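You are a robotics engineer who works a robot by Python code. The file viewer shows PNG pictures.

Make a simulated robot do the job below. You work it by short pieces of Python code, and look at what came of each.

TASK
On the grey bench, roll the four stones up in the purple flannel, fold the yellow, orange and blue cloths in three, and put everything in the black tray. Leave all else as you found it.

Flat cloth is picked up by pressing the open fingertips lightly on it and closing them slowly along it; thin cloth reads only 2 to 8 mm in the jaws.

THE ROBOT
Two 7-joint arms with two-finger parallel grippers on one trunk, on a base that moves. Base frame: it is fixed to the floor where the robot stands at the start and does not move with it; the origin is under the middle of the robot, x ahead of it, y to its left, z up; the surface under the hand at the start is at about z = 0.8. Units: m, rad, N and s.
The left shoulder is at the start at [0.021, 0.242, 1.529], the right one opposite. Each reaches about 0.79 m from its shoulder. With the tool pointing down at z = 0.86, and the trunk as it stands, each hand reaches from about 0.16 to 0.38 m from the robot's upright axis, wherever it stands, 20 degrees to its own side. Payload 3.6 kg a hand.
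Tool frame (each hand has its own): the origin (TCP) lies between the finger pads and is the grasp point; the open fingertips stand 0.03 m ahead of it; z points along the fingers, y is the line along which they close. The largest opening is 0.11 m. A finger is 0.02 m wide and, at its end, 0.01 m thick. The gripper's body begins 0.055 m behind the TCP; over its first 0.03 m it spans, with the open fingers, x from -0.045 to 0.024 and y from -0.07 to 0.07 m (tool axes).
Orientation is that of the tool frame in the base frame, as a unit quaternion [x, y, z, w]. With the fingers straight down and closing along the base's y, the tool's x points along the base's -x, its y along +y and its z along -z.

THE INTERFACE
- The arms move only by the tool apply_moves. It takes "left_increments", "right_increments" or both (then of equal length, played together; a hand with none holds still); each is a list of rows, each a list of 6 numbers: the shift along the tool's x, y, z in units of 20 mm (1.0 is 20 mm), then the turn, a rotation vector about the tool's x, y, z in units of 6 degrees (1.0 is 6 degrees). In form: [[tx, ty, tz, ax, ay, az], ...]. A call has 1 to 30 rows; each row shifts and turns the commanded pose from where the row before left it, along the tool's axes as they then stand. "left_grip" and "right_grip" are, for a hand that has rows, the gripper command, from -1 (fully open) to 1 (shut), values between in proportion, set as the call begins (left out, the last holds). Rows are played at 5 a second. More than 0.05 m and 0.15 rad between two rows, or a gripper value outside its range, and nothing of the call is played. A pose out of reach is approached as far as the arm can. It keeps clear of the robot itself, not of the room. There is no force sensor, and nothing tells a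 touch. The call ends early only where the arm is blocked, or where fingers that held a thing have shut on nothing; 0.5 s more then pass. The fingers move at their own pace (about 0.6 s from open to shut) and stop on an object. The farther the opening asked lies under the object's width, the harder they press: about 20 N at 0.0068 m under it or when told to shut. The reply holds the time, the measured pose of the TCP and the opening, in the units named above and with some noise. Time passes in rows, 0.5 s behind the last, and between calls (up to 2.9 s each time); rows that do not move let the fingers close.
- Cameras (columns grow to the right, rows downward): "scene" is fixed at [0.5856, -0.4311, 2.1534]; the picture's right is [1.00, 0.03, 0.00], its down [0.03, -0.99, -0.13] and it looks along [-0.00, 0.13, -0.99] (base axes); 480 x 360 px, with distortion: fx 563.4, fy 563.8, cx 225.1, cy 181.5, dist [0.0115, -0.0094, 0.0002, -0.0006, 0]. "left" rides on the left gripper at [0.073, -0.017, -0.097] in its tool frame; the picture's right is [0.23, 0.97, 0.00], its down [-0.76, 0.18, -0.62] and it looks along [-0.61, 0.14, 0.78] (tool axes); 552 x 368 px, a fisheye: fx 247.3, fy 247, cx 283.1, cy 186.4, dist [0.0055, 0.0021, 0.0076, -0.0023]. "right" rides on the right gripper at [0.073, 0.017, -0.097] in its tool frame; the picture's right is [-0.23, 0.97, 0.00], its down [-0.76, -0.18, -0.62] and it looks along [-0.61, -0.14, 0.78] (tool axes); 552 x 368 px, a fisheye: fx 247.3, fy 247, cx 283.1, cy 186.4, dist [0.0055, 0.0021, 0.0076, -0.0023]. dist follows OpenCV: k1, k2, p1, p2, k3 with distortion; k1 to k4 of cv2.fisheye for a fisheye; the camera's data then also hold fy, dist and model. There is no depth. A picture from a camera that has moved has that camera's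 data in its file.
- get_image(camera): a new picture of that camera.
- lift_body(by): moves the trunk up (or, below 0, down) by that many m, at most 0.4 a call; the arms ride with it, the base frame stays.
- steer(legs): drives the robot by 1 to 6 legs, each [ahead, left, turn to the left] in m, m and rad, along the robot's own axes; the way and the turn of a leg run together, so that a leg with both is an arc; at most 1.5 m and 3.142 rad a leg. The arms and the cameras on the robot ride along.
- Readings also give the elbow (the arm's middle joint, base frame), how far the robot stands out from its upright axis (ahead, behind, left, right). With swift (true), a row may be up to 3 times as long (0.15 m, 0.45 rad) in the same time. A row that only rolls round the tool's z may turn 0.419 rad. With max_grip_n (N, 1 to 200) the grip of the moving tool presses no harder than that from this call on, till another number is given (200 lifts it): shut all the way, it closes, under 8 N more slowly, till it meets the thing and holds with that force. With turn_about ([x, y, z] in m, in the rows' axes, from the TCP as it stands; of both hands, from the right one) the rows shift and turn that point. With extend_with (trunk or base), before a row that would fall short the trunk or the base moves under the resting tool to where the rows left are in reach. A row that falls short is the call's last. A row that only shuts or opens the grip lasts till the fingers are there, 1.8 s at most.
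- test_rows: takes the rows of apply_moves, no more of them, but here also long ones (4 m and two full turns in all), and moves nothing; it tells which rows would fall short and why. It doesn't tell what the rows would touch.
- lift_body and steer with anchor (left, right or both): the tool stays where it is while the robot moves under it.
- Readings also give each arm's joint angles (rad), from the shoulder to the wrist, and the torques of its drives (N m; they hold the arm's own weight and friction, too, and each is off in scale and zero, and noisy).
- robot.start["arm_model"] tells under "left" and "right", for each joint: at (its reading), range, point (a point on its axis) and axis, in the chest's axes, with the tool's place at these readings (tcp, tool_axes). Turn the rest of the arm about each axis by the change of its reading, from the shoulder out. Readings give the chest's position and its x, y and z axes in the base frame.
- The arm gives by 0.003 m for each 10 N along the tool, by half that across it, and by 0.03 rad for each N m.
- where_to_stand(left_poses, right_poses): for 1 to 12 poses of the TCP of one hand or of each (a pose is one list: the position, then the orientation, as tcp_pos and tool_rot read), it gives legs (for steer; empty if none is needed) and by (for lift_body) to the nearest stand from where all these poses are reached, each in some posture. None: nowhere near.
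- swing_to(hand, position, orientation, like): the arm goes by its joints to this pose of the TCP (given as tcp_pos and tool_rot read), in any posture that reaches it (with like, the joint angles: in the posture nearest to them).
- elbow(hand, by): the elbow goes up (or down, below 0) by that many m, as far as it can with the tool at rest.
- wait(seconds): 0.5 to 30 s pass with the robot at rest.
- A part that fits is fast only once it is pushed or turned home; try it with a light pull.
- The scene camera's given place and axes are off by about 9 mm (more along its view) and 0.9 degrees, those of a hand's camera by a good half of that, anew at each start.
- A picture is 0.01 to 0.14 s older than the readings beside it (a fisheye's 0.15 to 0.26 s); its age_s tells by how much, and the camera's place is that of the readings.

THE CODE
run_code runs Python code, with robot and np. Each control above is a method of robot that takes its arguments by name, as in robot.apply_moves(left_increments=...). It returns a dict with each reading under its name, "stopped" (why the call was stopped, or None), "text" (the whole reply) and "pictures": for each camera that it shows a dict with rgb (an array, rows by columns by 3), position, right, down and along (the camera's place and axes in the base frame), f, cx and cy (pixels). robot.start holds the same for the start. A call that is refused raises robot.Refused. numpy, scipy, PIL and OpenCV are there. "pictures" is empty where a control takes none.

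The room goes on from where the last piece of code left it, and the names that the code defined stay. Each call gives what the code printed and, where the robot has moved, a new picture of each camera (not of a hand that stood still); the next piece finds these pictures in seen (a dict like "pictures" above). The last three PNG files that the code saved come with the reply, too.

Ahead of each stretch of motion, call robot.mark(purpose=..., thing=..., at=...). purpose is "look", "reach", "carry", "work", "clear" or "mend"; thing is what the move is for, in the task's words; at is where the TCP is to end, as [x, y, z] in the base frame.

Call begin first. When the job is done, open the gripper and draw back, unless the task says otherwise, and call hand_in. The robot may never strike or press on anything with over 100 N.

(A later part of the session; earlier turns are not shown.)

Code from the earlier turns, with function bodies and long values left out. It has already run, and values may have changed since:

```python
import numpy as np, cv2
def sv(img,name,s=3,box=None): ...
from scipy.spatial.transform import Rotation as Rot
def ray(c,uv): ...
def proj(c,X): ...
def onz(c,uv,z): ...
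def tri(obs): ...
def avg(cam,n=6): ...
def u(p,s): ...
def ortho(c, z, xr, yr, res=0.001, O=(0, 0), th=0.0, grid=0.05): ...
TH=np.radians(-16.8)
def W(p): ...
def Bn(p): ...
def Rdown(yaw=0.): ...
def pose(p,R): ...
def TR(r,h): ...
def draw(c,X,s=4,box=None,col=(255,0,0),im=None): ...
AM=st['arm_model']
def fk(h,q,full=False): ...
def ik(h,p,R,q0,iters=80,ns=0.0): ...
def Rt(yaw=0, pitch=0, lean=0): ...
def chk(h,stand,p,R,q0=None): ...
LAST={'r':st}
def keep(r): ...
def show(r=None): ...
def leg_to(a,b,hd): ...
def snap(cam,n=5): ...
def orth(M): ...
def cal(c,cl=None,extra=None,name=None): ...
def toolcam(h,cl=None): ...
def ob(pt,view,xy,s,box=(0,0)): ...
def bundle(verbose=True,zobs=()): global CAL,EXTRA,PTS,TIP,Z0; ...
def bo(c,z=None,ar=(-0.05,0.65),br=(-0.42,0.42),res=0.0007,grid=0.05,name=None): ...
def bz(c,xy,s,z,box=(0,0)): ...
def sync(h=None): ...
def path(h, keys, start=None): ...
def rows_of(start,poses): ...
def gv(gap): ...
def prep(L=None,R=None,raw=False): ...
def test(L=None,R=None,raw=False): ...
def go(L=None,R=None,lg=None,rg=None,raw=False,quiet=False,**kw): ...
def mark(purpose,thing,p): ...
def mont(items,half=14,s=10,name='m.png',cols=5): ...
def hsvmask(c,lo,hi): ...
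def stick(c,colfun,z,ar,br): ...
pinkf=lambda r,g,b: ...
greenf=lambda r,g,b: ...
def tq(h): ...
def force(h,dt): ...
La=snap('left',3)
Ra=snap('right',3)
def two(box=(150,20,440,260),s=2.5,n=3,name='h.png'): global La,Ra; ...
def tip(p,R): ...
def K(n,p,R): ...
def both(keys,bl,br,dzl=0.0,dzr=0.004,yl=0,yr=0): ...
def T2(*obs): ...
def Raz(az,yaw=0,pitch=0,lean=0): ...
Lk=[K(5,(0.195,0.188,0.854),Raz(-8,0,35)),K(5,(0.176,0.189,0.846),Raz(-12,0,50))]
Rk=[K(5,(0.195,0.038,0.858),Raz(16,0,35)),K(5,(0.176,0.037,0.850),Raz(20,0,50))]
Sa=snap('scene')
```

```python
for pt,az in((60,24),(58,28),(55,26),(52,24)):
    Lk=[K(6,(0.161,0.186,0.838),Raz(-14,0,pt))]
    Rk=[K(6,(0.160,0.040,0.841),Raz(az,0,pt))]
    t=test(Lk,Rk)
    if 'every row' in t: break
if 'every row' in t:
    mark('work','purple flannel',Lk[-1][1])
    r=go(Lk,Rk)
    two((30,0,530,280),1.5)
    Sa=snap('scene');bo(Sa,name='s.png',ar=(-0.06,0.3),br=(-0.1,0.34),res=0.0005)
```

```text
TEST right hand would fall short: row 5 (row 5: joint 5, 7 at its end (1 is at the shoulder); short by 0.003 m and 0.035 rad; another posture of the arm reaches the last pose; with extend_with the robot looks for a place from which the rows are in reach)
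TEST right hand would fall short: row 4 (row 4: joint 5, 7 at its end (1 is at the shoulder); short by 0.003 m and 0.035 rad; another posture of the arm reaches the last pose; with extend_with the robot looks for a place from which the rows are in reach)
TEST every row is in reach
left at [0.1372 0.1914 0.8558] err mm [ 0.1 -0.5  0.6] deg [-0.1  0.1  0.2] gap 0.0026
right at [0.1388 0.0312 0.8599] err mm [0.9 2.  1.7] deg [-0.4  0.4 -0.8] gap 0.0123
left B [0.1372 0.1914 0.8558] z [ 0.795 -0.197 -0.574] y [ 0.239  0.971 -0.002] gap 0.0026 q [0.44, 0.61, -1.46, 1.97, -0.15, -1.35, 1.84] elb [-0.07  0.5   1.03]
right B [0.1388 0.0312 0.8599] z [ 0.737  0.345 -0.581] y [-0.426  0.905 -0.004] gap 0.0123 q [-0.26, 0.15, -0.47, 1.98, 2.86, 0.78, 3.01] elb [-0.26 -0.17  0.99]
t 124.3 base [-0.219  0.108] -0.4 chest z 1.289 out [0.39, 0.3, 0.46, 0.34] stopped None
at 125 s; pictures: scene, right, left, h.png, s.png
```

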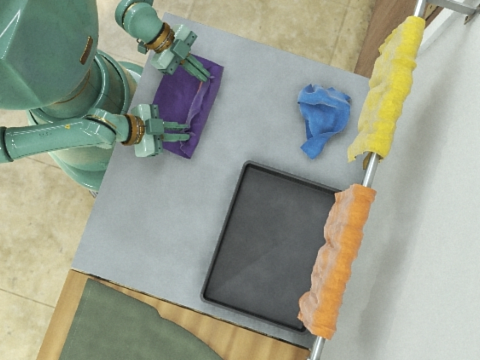

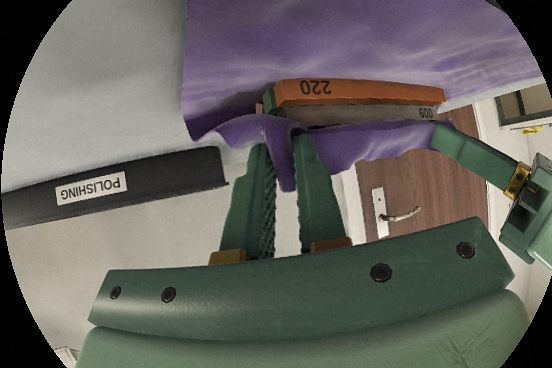

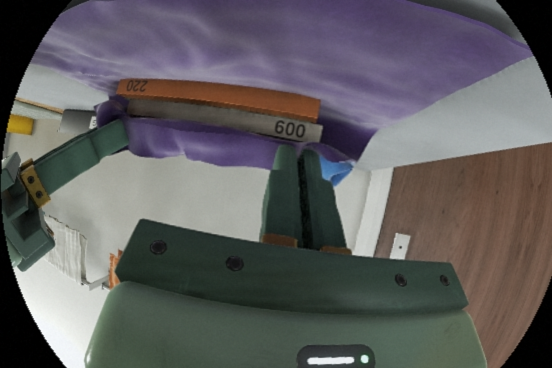

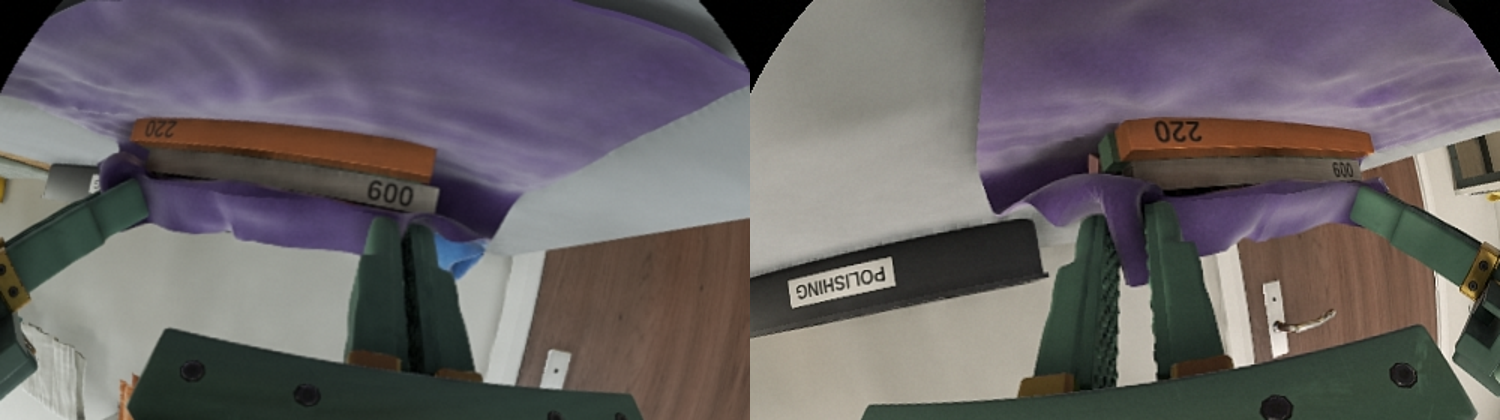

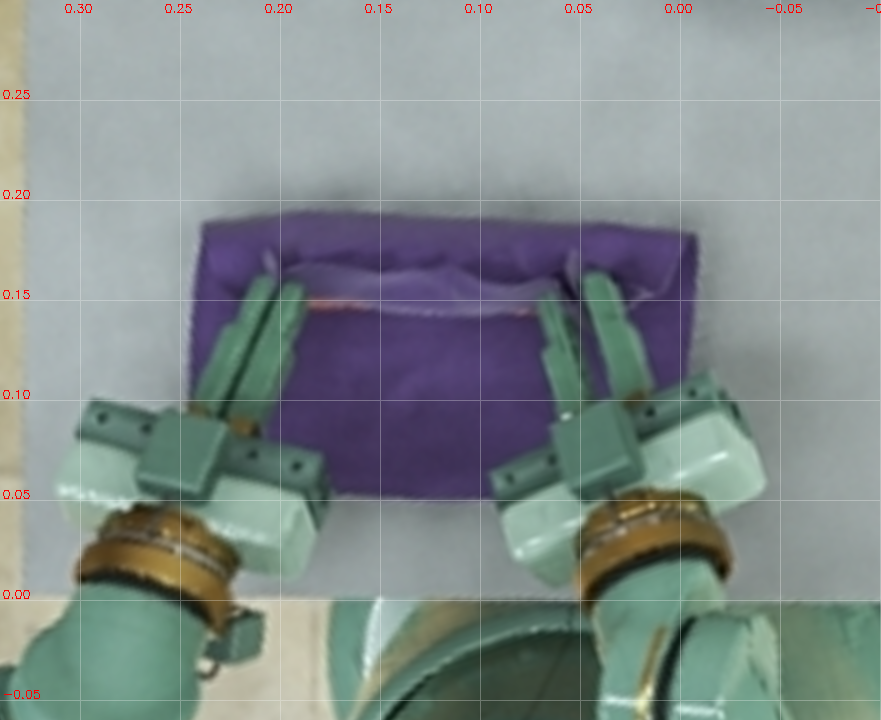

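```python
Rk=[(2,None,None),K(4,(0.135,0.02,0.843),Raz(28,0,46)),K(6,(0.10,-0.02,0.862),Raz(32,0,28))]
t=test(R=Rk)
if 'every row' in t:
    mark('clear','purple flannel',Rk[-1][1])
    r=go(R=Rk,rg=0.045)
    two((30,0,530,280),1.5)
    Sa=snap('scene');bo(Sa,name='s.png',ar=(-0.06,0.3),br=(-0.1,0.34),res=0.0005)
```

```text
TEST every row is in reach
right at [ 0.088  -0.0248  0.8913] err mm [-0.   2.6  2.8] deg [-0.4  0.4 -1. ] gap 0.0454
left B [0.1372 0.1923 0.8557] z [ 0.795 -0.195 -0.574] y [ 0.237  0.972 -0.001] gap 0.0026 q [0.44, 0.61, -1.45, 1.97, -0.14, -1.36, 1.84] elb [-0.07  0.5   1.03]
right B [ 0.088  -0.0248  0.8913] z [ 0.397  0.235 -0.887] y [-0.514  0.858 -0.003] gap 0.0454 q [-0.21, 0.22, -0.38, 2.28, 2.74, 1.75, 2.52] elb [-0.24 -0.19  0.98]
t 133.2 base [-0.219  0.108] -0.4 chest z 1.2888 out [0.39, 0.3, 0.46, 0.36] stopped None
at 133 s; pictures: scene, right, h.png, s.png
```

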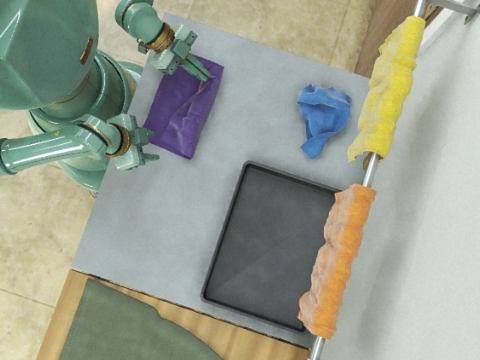

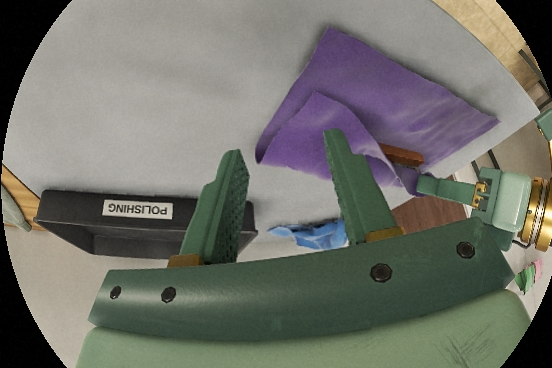

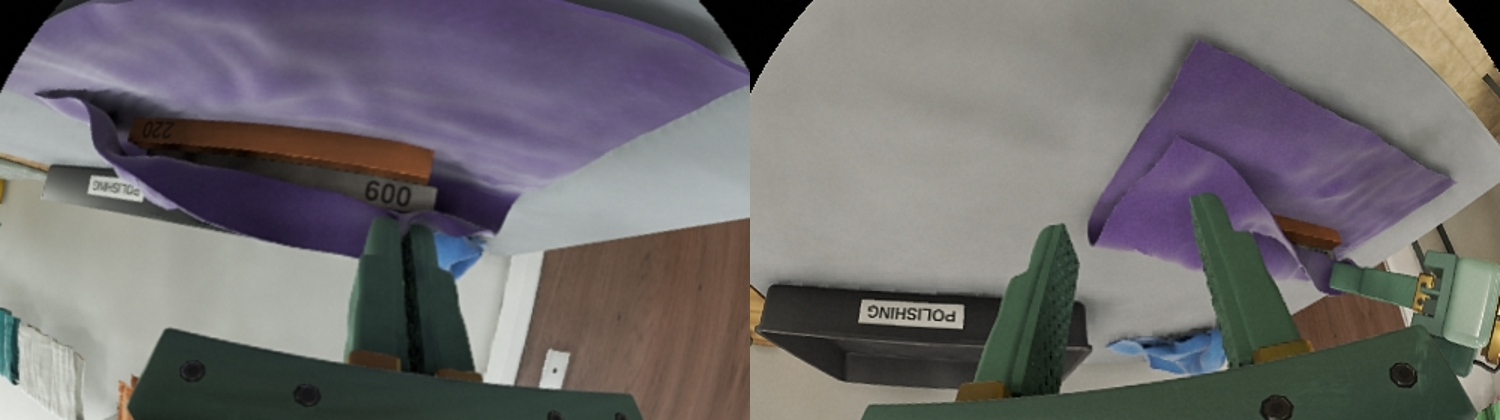

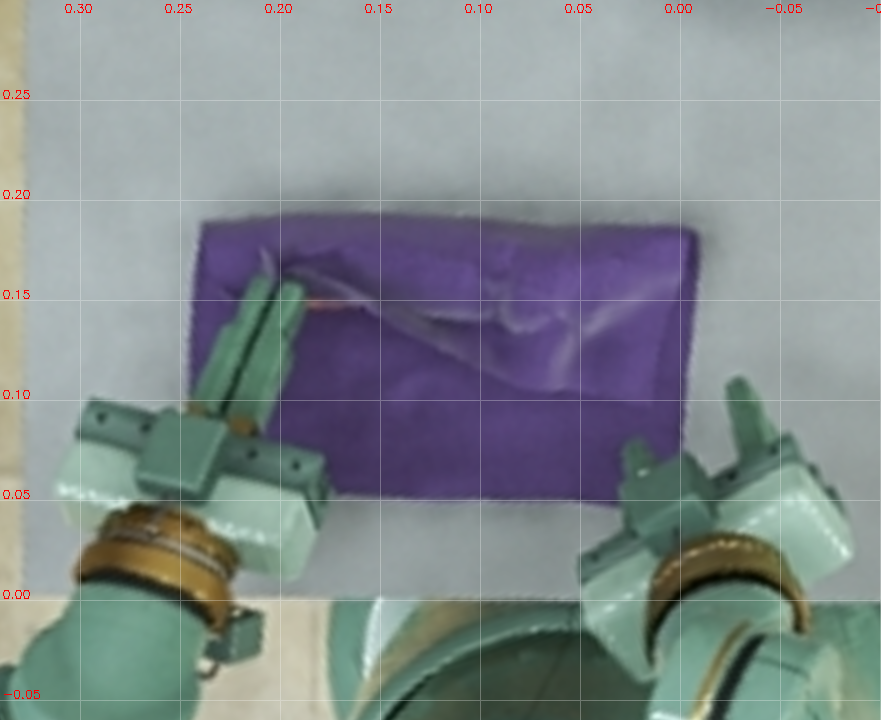

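```python
sync('right')
def stand():
    x,y,hd=LAST['r']['robot x, y, heading'];b=Bn([x,y,0]);return (b[0]-0.005,b[1],np.degrees(hd-TH),LAST['r']['chest position'][2])
rng=np.random.default_rng(0)
def sols(h,stn,p,R,n=60):
    a,b,hd,z=stn;Rc=Rot.from_euler('z',hd,degrees=True).as_matrix();c=np.array([a,b,z]);rg=np.array(AM[h]['range']);out=[]
    for i in range(n):
        q0=rng.uniform(rg[:,0],rg[:,1]);q0[0]=rng.uniform(-0.3,1.0);q0[1]=rng.uniform(0,1.2);q0[2]=rng.uniform(-1.4,0.3);q0[3]=rng.uniform(1,2.2)
        q,e,er,P=ik(h,(np.array(p)-c)@Rc,Rc.T@R,q0,iters=50)
        if e<0.001 and er<0.01: out.append((q,c+Rc@P[3]))
    return out
def summ(h,stn,p,R,n=50):
    o=sols(h,stn,p,R,n)
    for sg in(1,-1):
        s=sorted([x for x in o if x[0][5]*sg>0],key=lambda x:x[1][2])
        for x in ([s[0],s[len(s)//2],s[-1]] if s else []): print('  ',sg,x[0].round(2),x[1].round(2))
for p,R in[((0.069,0.04,0.834),Rt(0)),((0.16,0.04,0.93),Rt(0)),((0.27,0.04,0.85),Rt(0)),((0.14,0.04,0.86),Rt(0,55))]:
    print(p);summ('right',stand(),p,R)
```

```text
(0.069, 0.04, 0.834)
   1 [-0.05 -0.16 -0.44  1.8   2.14  2.29  2.7 ] [-0.19 -0.07  0.98]
   1 [ 1.03  0.39 -1.85  1.8  -2.63  1.49 -2.  ] [ 0.05 -0.23  1.13]
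   1 [ 1.53  0.05 -2.5   1.8  -2.14  0.8  -1.42] [ 0.11 -0.13  1.25]
   -1 [ 0.04  0.01 -0.59  1.8   0.88 -2.31  1.44] [-0.17 -0.12  0.98]
   -1 [ 0.39  0.33 -1.07  1.8   1.21 -2.09  1.8 ] [-0.08 -0.21  1.01]
   -1 [ 1.23  0.31 -2.1   1.8   1.4  -1.26  2.05] [ 0.08 -0.21  1.17]
(0.16, 0.04, 0.93)
   1 [ 0.28 -0.3  -0.29  1.71  1.66  2.82  2.14] [-0.1  -0.03  1.01]
   1 [ 1.29  0.39 -1.77  1.71 -2.34  1.57 -2.22] [ 0.08 -0.23  1.2 ]
   1 [ 1.61  0.26 -2.18  1.71 -1.93  1.13 -2.  ] [ 0.1  -0.19  1.28]
   -1 [ 0.27 -0.3  -0.29  1.71  1.04 -2.82  1.51] [-0.1  -0.03  1.01]
   -1 [ 0.78  0.32 -1.11  1.71  1.63 -2.21  1.91] [ 0.02 -0.21  1.08]
   -1 [ 1.32  0.38 -1.8   1.71  1.73 -1.54  1.84] [ 0.08 -0.22  1.21]
(0.27, 0.04, 0.85)
   1 [ 0.63 -0.29 -0.13  0.91  2.36  1.93  2.79] [-0.01 -0.04  1.07]
   1 [ 1.03  0.12 -1.44  0.91 -2.49  1.54 -2.77] [ 0.06 -0.14  1.13]
   1 [ 1.28  0.08 -2.01  0.91 -1.86  1.21 -2.59] [ 0.09 -0.13  1.19]
   -1 [ 0.64 -0.23 -0.25  0.91  0.6  -1.93  0.96] [-0.   -0.06  1.06]
   -1 [ 0.79  0.   -0.84  0.91  1.13 -1.82  1.2 ] [ 0.03 -0.11  1.08]
   -1 [ 1.28  0.08 -2.01  0.91  1.94 -1.21  1.22] [ 0.09 -0.13  1.19]
(0.14, 0.04, 0.86)
   1 [-0.06  0.21 -0.84  1.84  2.1   1.24 -2.43] [-0.21 -0.18  0.98]
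   1 [-0.37 -0.24 -0.37  1.84  2.22  0.76 -2.87] [-0.29 -0.05  1.  ]
   1 [ 0.36  0.42 -1.36  1.84  2.15  1.59 -2.13] [-0.1  -0.23  1.01]
   -1 [-0.12  0.15 -0.76  1.84 -0.41 -1.17  1.29] [-0.22 -0.16  0.98]
   -1 [-0.36 -0.22 -0.39  1.84 -0.53 -0.78  0.7 ] [-0.29 -0.05  1.  ]
   -1 [ 0.78  0.4  -1.86  1.84  0.28 -1.81  2.43] [-0.   -0.23  1.07]
at 133 s; pictures: none, as the robot has not moved
```

```python
Lk=[(2,None,None),K(4,(0.13,0.205,0.842),Raz(-14,0,46)),K(7,(0.075,0.205,0.842),Raz(-4,0,12)),K(3,(0.069,0.205,0.836),Rt(0))]
Rk=[(6,None,None),K(7,(0.069,0.035,0.846),Raz(8,0,6)),K(3,(0.067,0.04,0.84),Rt(6))]
Lx=[K(3,(0.069,0.205,0.80),Rt(0)),K(4,(0.146,0.2,0.865),Rt(0)),K(2,(0.171,0.2,0.887),Rt(0)),K(4,(0.24,0.2,0.835),Rt(0,-12))]
Rx=[K(3,(0.067,0.04,0.804),Rt(6)),K(4,(0.146,0.045,0.869),Rt(6)),K(2,(0.171,0.045,0.89),Rt(6)),K(4,(0.24,0.045,0.839),Rt(6,-12))]
t=test(Lk+Lx,Rk+Rx)
if 'every row' in t:
    mark('reach','purple flannel',Lk[-1][1])
    r=go(Lk,Rk,lg=0.06,rg=0.06)
    two((30,0,530,280),1.5)
    Sa=snap('scene');bo(Sa,name='s.png',ar=(-0.06,0.3),br=(-0.1,0.34),res=0.0005)
```

```text
TEST every row is in reach
left at [0.0691 0.205  0.8666] err mm [0.1 0.  0.6] deg [-0.   0.1  0.1] gap 0.0598
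right at [0.067  0.0398 0.8697] err mm [-0.  -0.2 -0.3] deg [-0.3 -0.1  0.4] gap 0.0605
left B [0.0691 0.205  0.8666] z [-0.002 -0.    -1.   ] y [-0.002  1.    -0.   ] gap 0.0598 q [0.46, 0.46, -1.08, 2.03, 1.35, -2.22, 1.97] elb [-0.05  0.46  1.02]
right B [0.067  0.0398 0.8697] z [ 0.001 -0.006 -1.   ] y [-0.111  0.994 -0.006] gap 0.0605 q [0.04, -0.03, -0.59, 1.98, 2.03, 2.59, 2.54] elb [-0.17 -0.11  0.98]
t 137.6 base [-0.219  0.108] -0.4 chest z 1.289 out [0.35, 0.3, 0.43, 0.3] stopped None
at 138 s; pictures: scene, right, left, h.png, s.png
```

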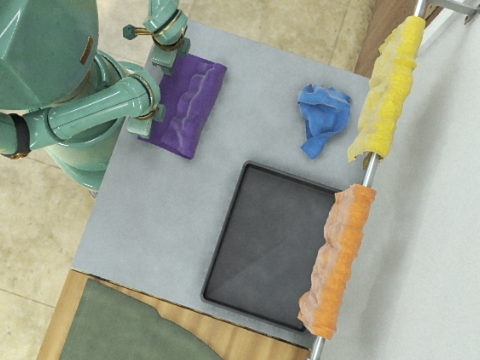

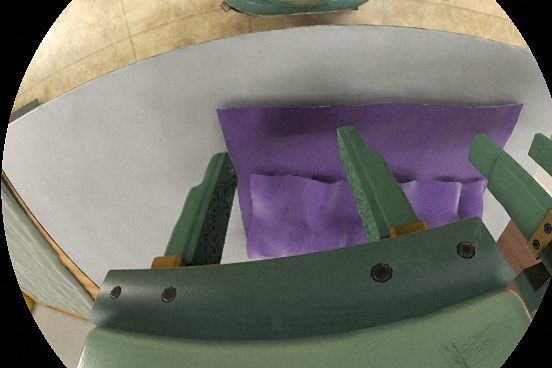

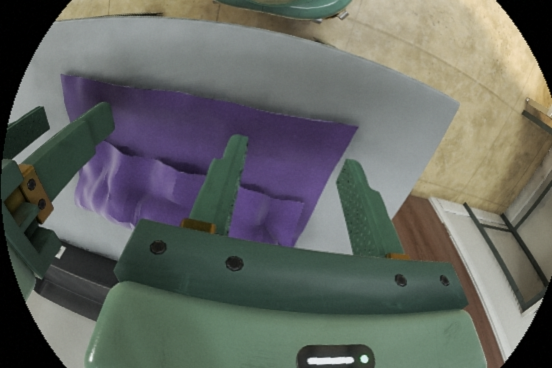

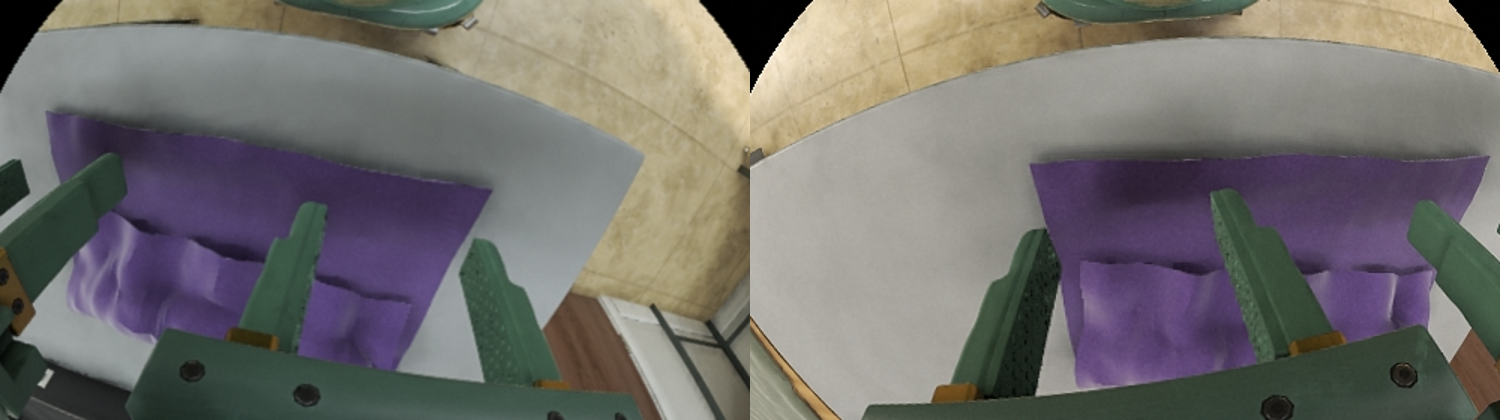

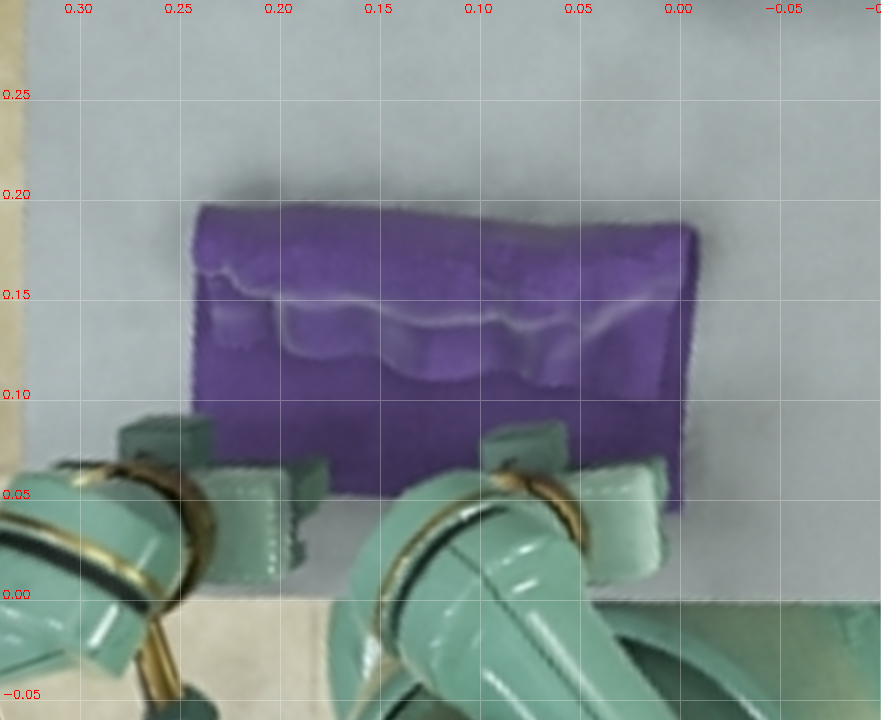

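```python
cl_=bz(La,[(358,127),(290,114)],1,0.801);cr_=bz(Ra,[(217,109),(300,107)],1,0.804);print(cl_,cr_)
gl=np.array([cl_[:,0].mean()+0.019,cl_[0,1]-0.042,0.8298]);gr=np.array([cr_[:,0].mean()+0.019,cr_[0,1]+0.042,0.8325])
r=go([(4,gl+[0,0,0.004],None),(2,gl,None)],[(4,gr+[0,0,0.004],Rt(3)),(2,gr,None)],quiet=True)
two()
```

```text
[[0.0502 0.25   0.801 ]
 [0.0537 0.1986 0.801 ]] [[ 0.0478 -0.0039  0.804 ]
 [ 0.0542  0.0515  0.804 ]]
left at [0.0713 0.2082 0.8305] err mm [0.3 0.2 0.7] deg [0.1 0.  0.1] gap 0.0598
right at [0.0699 0.0374 0.8336] err mm [-0.1 -0.7  1.1] deg [-0.1  0.1  0.2] gap 0.0603
at 139 s; pictures: scene, right, left, h.png
```

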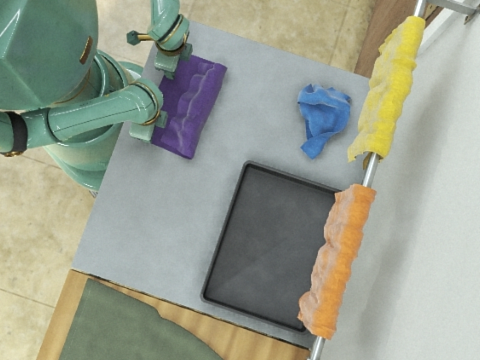

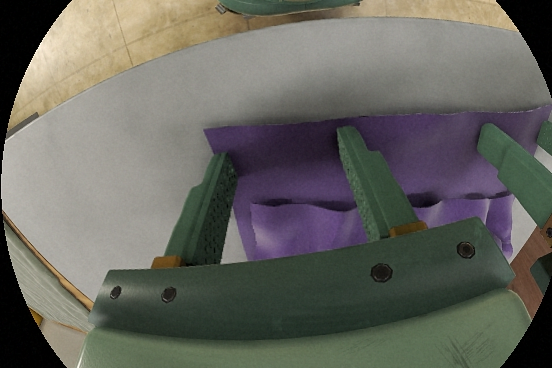

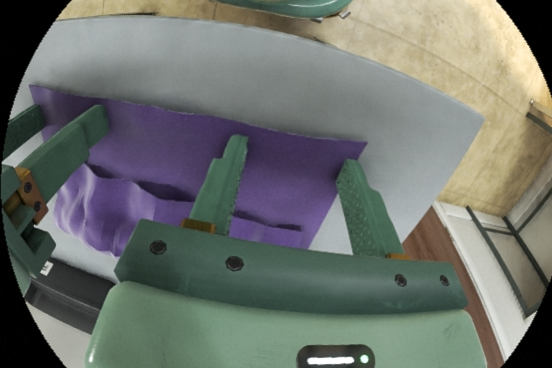

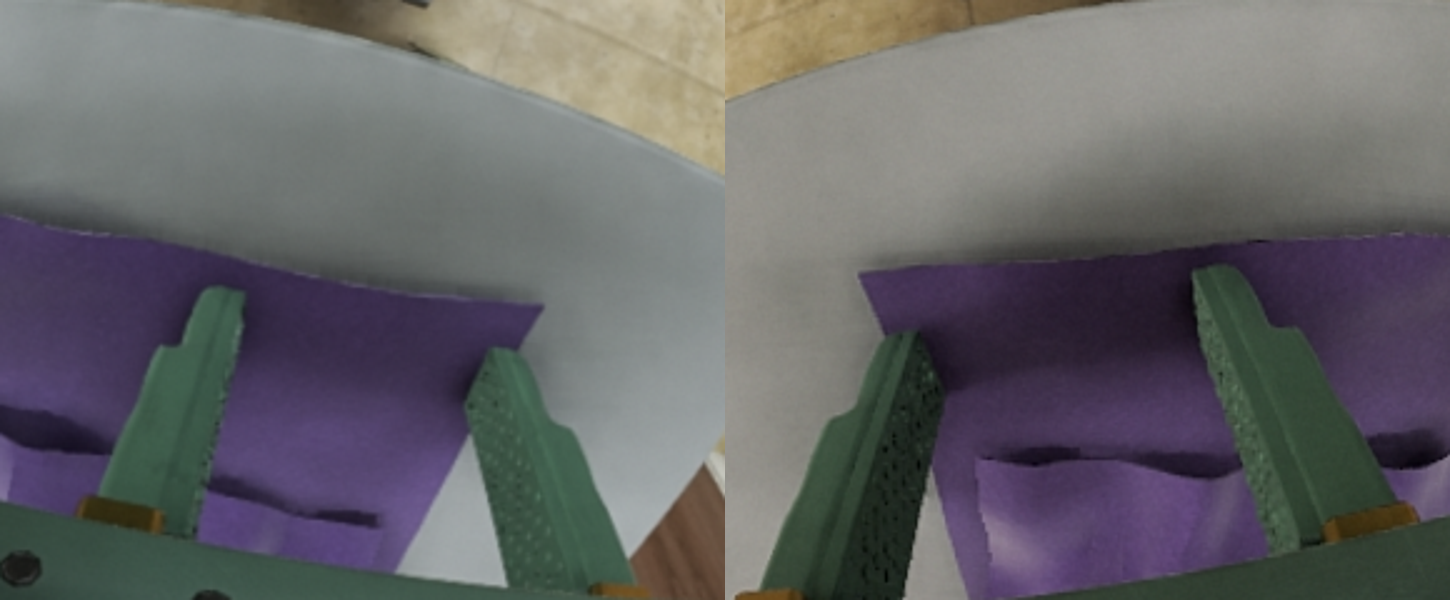

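```python
r=go([(7,gl+[0,-0.010,-0.0003],None)],[(7,gr+[0,0.010,0],None)],lg=0.0,rg=0.0,max_grip_n=7.5,quiet=True)
two()
Sa=snap('scene');bo(Sa,name='s.png',ar=(-0.06,0.3),br=(-0.1,0.34),res=0.0005)
```

```text
left at [0.0714 0.1987 0.8307] err mm [0.4 0.7 1.2] deg [ 0.1 -0.2 -0.1] gap 0.0029
right at [0.0699 0.0471 0.8333] err mm [-0.1 -1.   0.8] deg [-0.2  0.1  0.4] gap 0.0029
at 145 s; pictures: scene, right, left, h.png, s.png
```

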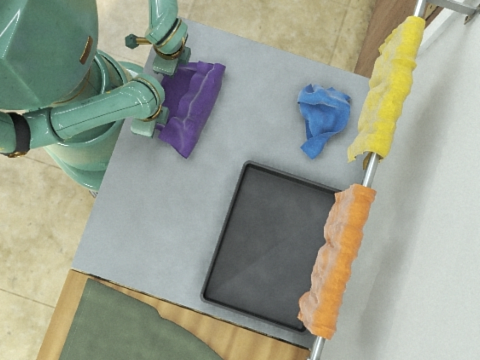

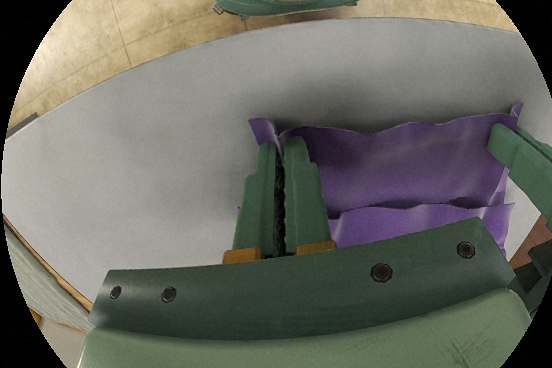

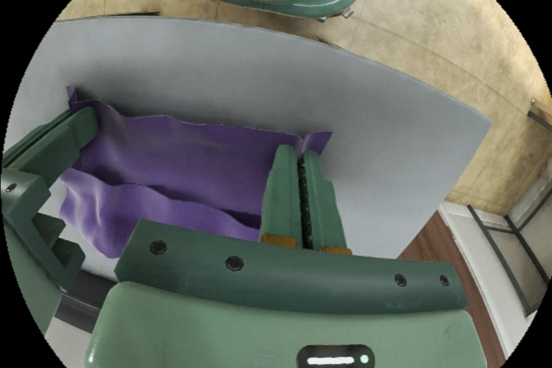

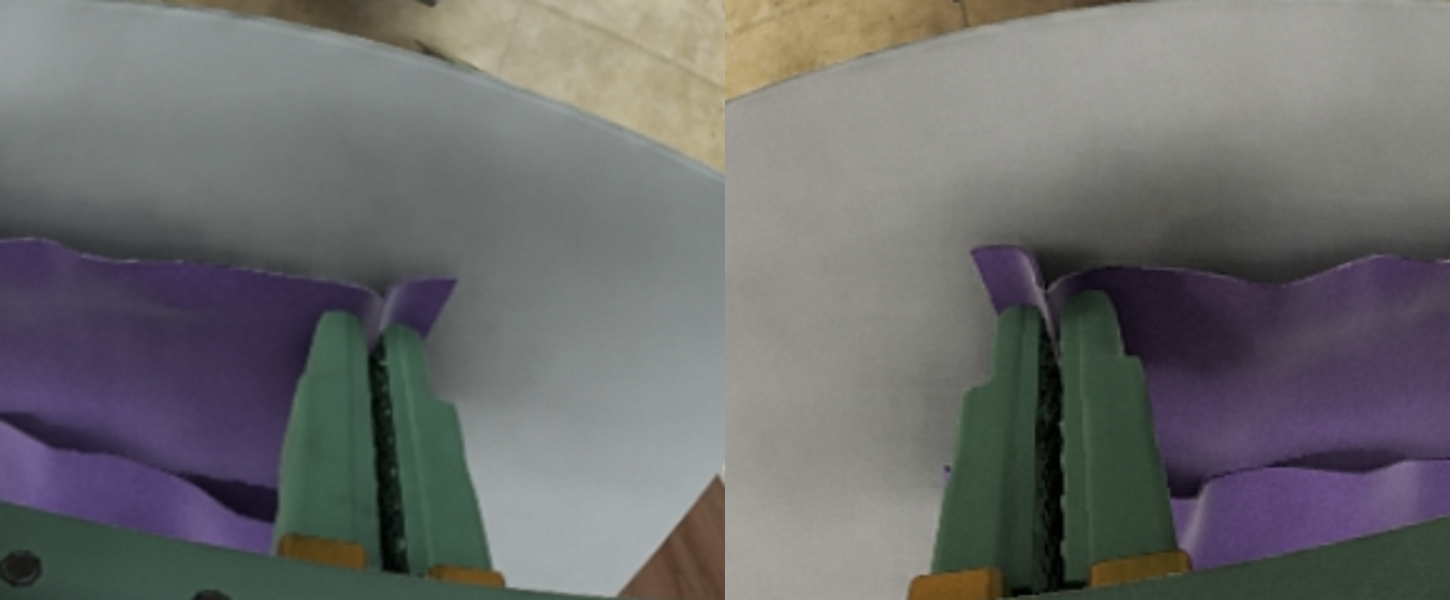

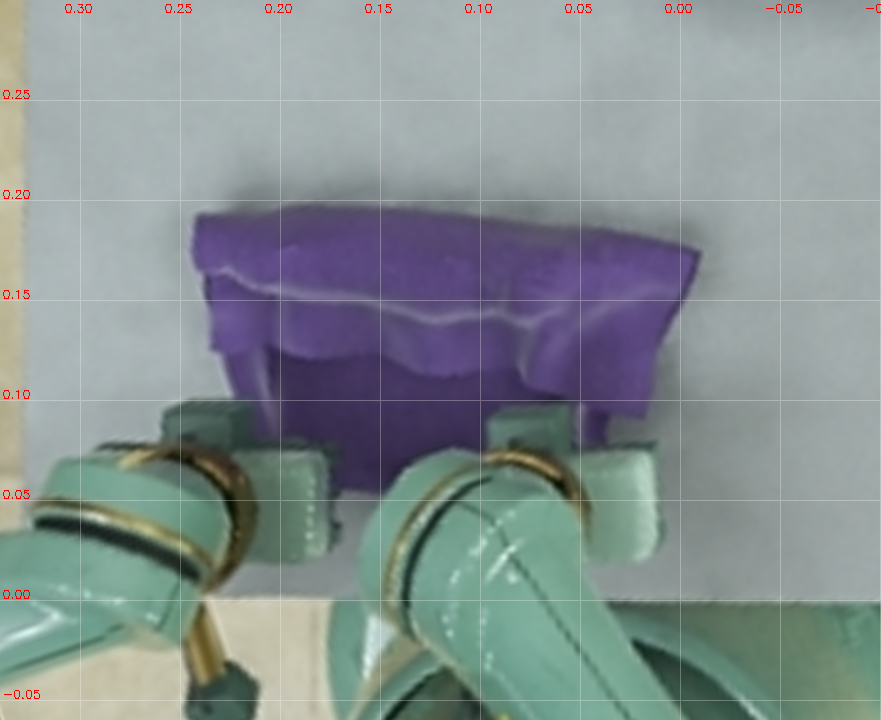

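```python
bl,br=gl[1]-0.010,gr[1]+0.010
Lk,Rk=both([(4,0.084,0.828,0),(4,0.112,0.855,0),(3,0.135,0.866,0),(4,0.152,0.882,0)],bl,br,0,0.003,0,3)
Lk=[(2,None,None)]+Lk;Rk=[(2,None,None)]+Rk
t=test(Lk,Rk)
if 'every row' in t:
    mark('work','purple flannel',Lk[-1][1])
    r=go(Lk,Rk,max_grip_n=20,quiet=True)
    two((30,0,530,280),1.5)
    Sa=snap('scene');bo(Sa,name='s.png',ar=(-0.06,0.3),br=(-0.1,0.34),res=0.0005)
```

```text
TEST every row is in reach
left at [0.152  0.1981 0.9124] err mm [0.  0.1 0.4] deg [ 0.  -0.2  0. ] gap 0.0026
right at [0.1522 0.0482 0.9142] err mm [ 0.2  0.1 -0.8] deg [-0.3  0.2  0.4] gap 0.0029
at 149 s; pictures: scene, right, left, h.png, s.png
```

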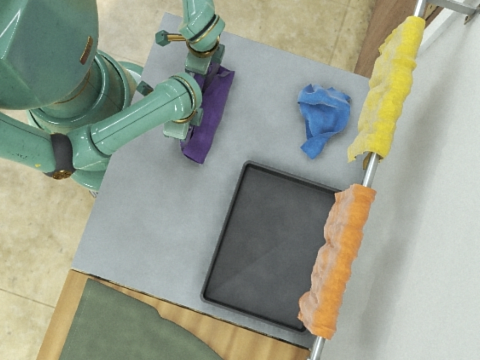

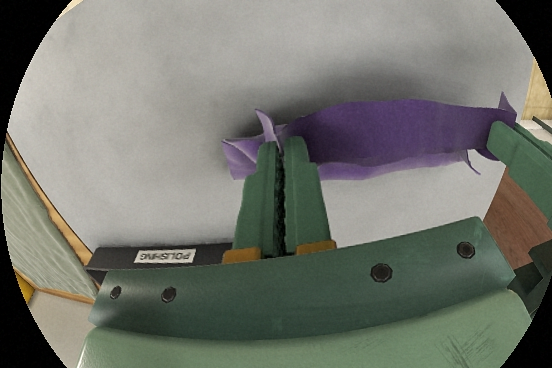

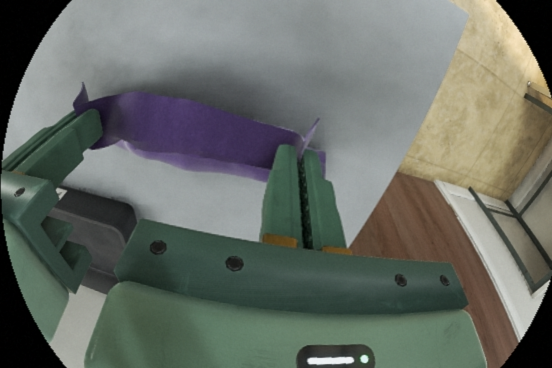

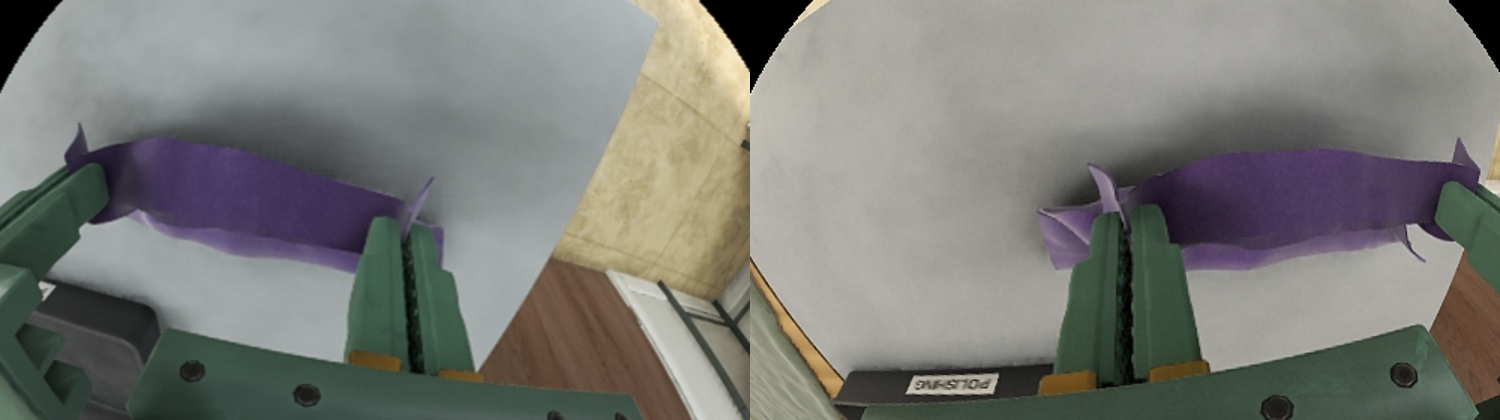

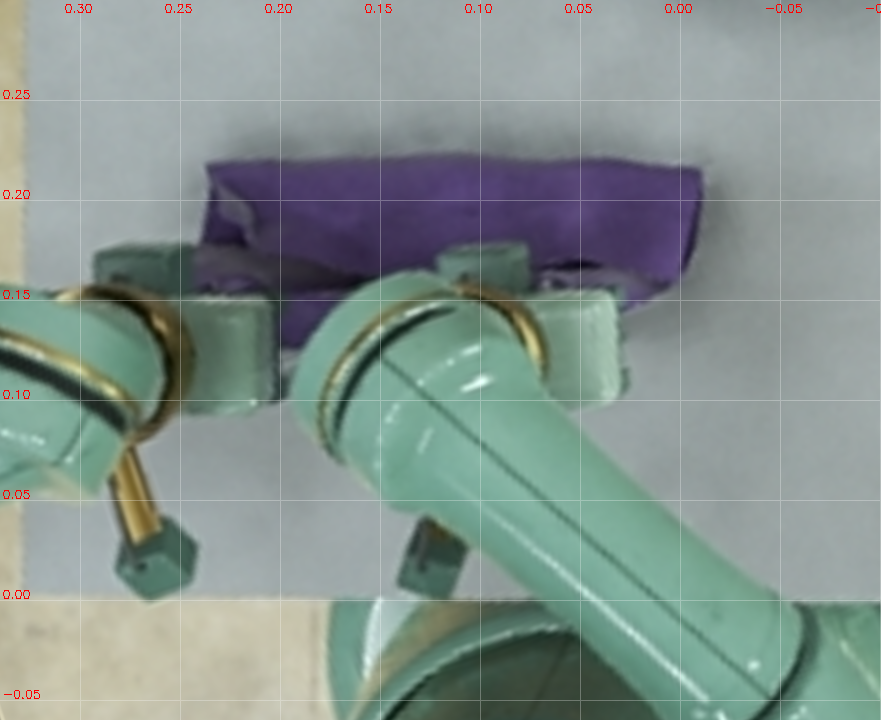

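```python
for pt in(-25,-20,-15,-10):
    Lk,Rk=both([(4,0.180,0.878,pt*0.3),(3,0.202,0.863,pt*0.7),(4,0.218,0.838,pt)],bl,br,0,0.003,0,3)
    Lx,Rx=both([(5,0.265,0.84,pt*0.4)],bl+0.01,br-0.01,0,0.003,0,3)
    t=test(Lk+Lx,Rk+Rx)
    if 'every row' in t: break
print(pt)
if 'every row' in t:
    mark('work','purple flannel',Lk[-1][1])
    r=go(Lk,Rk)
    two((30,0,530,280),1.5)
```

```text
TEST every row is in reach
-25
left at [0.2309 0.1984 0.8652] err mm [0.2 0.4 0. ] deg [ 0.1 -0.2 -0.1] gap 0.0026
right at [0.2302 0.0483 0.8673] err mm [-0.5  0.2 -0.9] deg [-0.1 -0.1  0.3] gap 0.0029
left B [0.2309 0.1984 0.8652] z [-0.419  0.001 -0.908] y [0.001 1.    0.001] gap 0.0026 q [0.9, 0.07, -0.91, 0.88, 1.75, -2.3, 1.47] elb [0.07 0.35 1.09]
right B [0.2302 0.0483 0.8673] z [-0.422 -0.003 -0.907] y [-0.053  0.998  0.021] gap 0.0029 q [0.8, -0.25, -0.28, 0.76, 2.32, 2.51, 2.48] elb [ 0.04 -0.05  1.08]
t 151.7 base [-0.219  0.108] -0.4 chest z 1.289 out [0.59, 0.3, 0.32, 0.31] stopped None
at 152 s; pictures: scene, right, left, h.png
```

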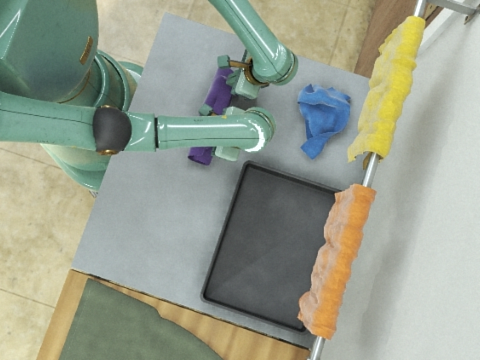

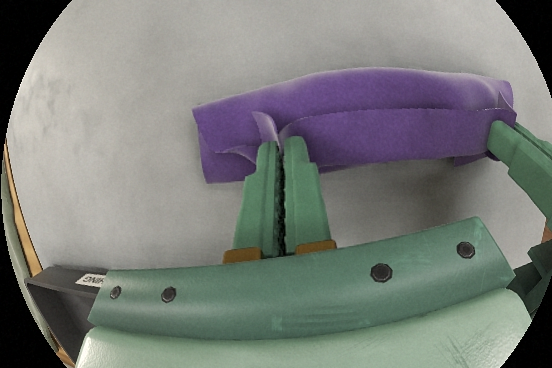

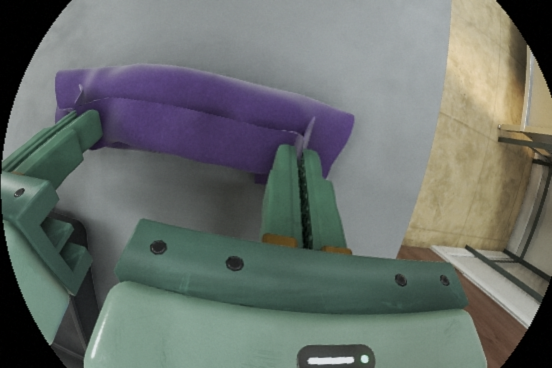

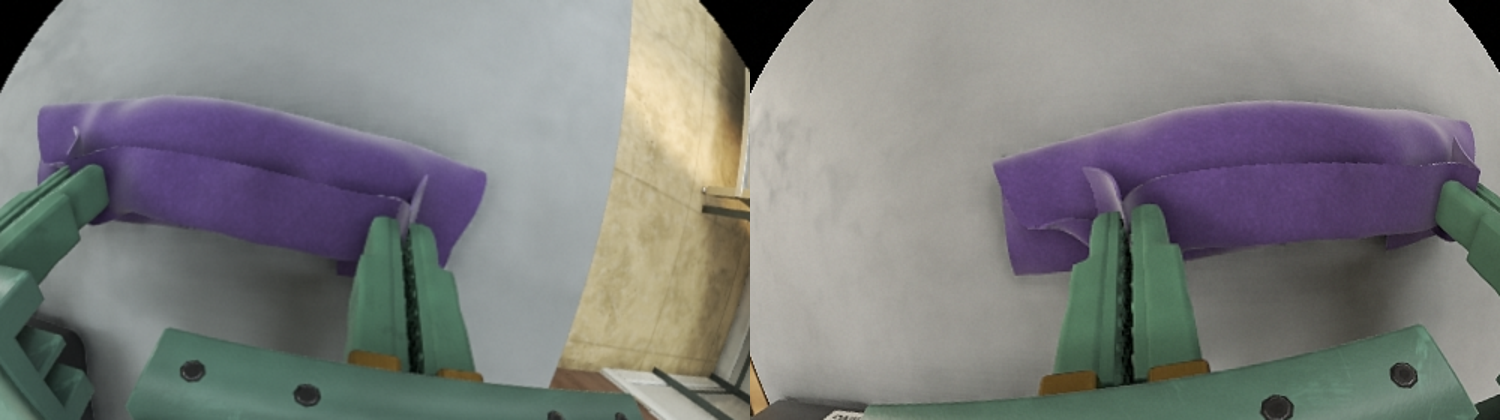

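```python
sv(La['rgb'],'l.png',4.2,(40,40,380,220));sv(Ra['rgb'],'r.png',4.2,(180,40,520,220))
print(T2((La,(353,116),1,(0,0)),(Ra,(511,83),1,(0,0))),T2((La,(56,72),1,(0,0)),(Ra,(192,110),1,(0,0))),T2((La,(254,182),1,(0,0)),(Ra,(454,166),1,(0,0))))
Sa=snap('scene');sv(Sa['rgb'],'s.png',8,(170,40,300,180))
```

```text
(array([0.1816, 0.2345, 0.8211]), [0.001, 0.001]) (array([ 0.1802, -0.0116,  0.8189]), [0.0003, 0.0003]) (array([0.2456, 0.1769, 0.8047]), [0.001, 0.001])
at 152 s; pictures: l.png, r.png, s.png
```

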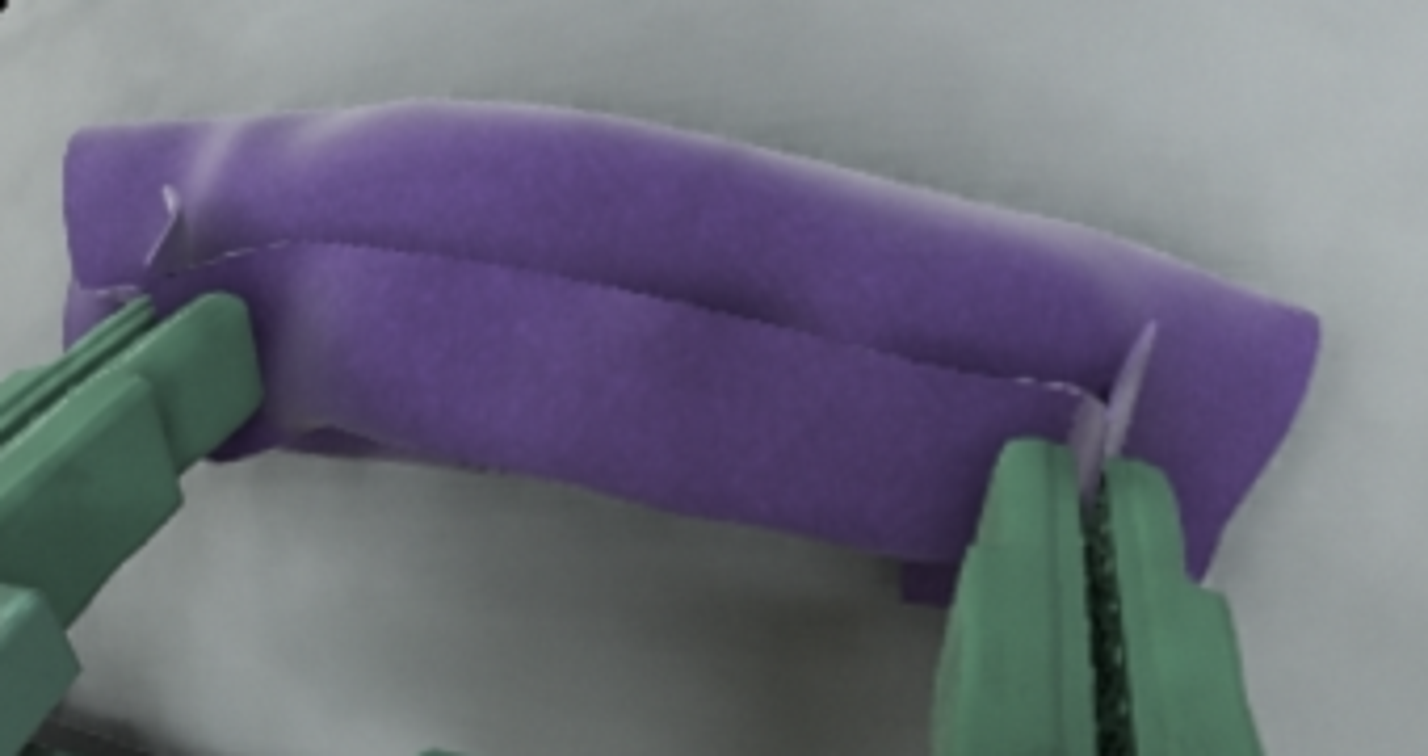

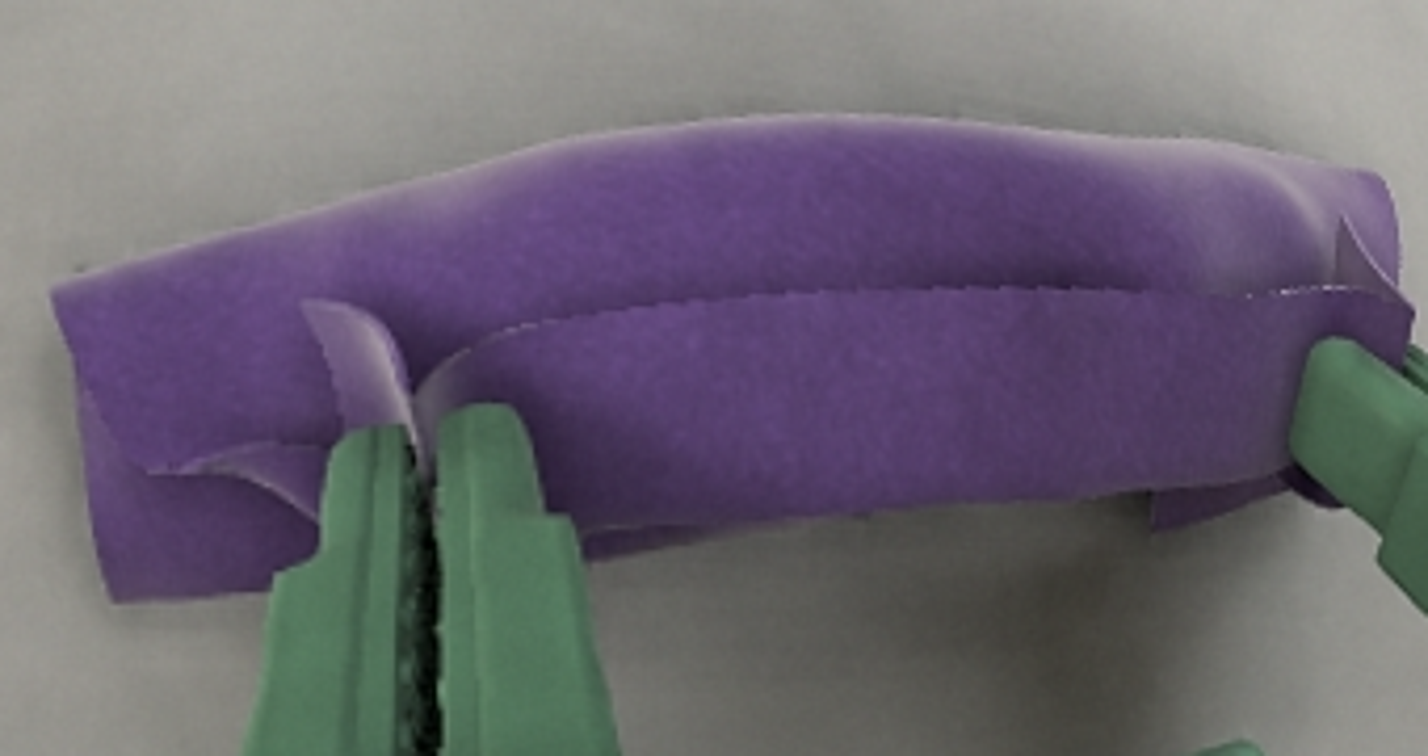

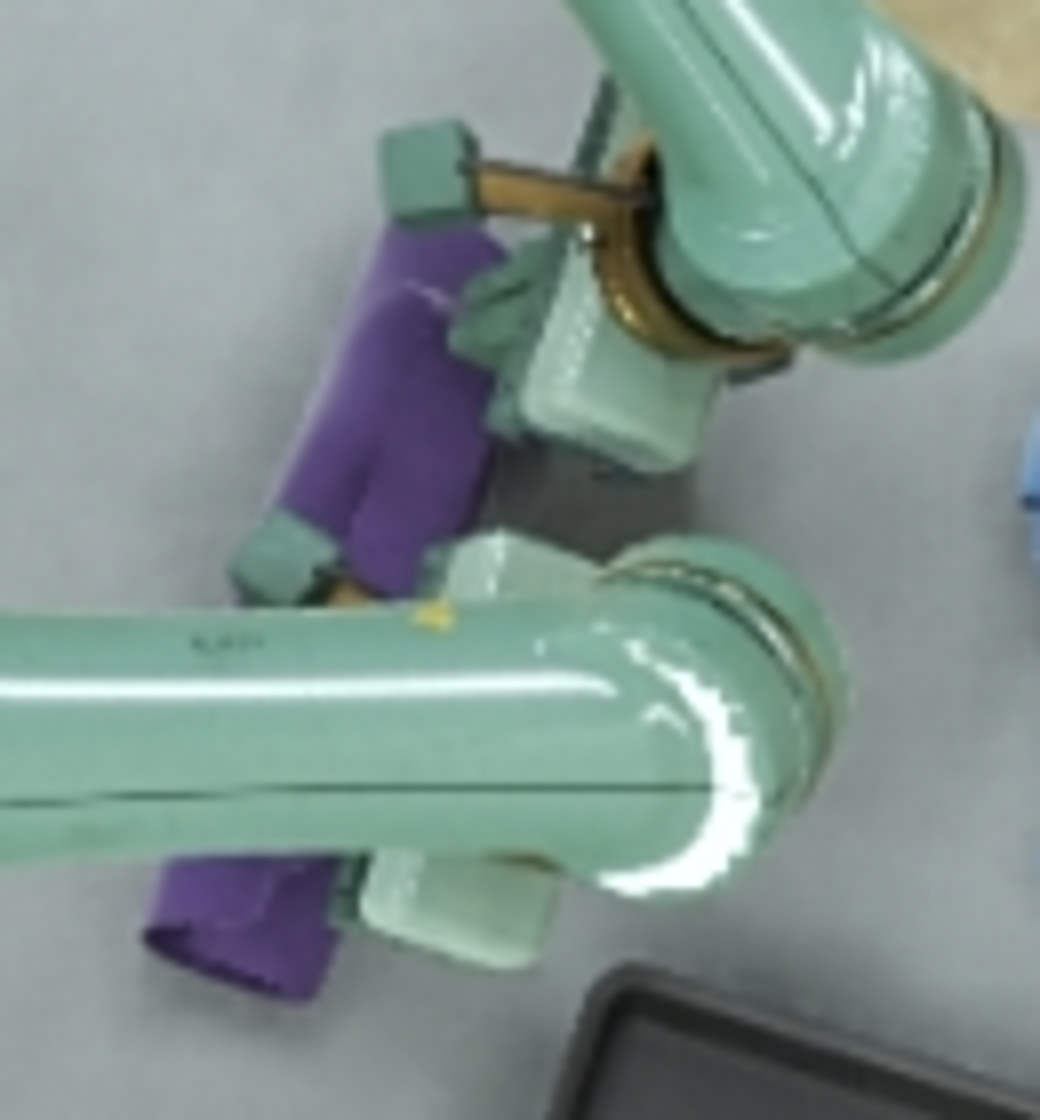

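```python
Lk,Rk=both([(5,0.234,0.827,-24)],bl,br,0,0.003,0,3)
Lx,Rx=both([(5,0.275,0.832,-6)],bl+0.012,br-0.005,0,0.003,0,3)
t=test(Lk+Lx,Rk+Rx)
if 'every row' in t:
    mark('work','purple flannel',Lk[-1][1])
    r=go(Lk,Rk,quiet=True)
    two((30,0,530,280),1.5)
```

```text
TEST every row is in reach
left at [0.2467 0.1981 0.8549] err mm [0.5 0.1 0.5] deg [-0.2  0.   0. ] gap 0.0026
right at [0.2458 0.0484 0.8571] err mm [-0.4  0.3 -0.3] deg [-0.2 -0.   0.2] gap 0.0029
at 153 s; pictures: scene, right, left, h.png
```

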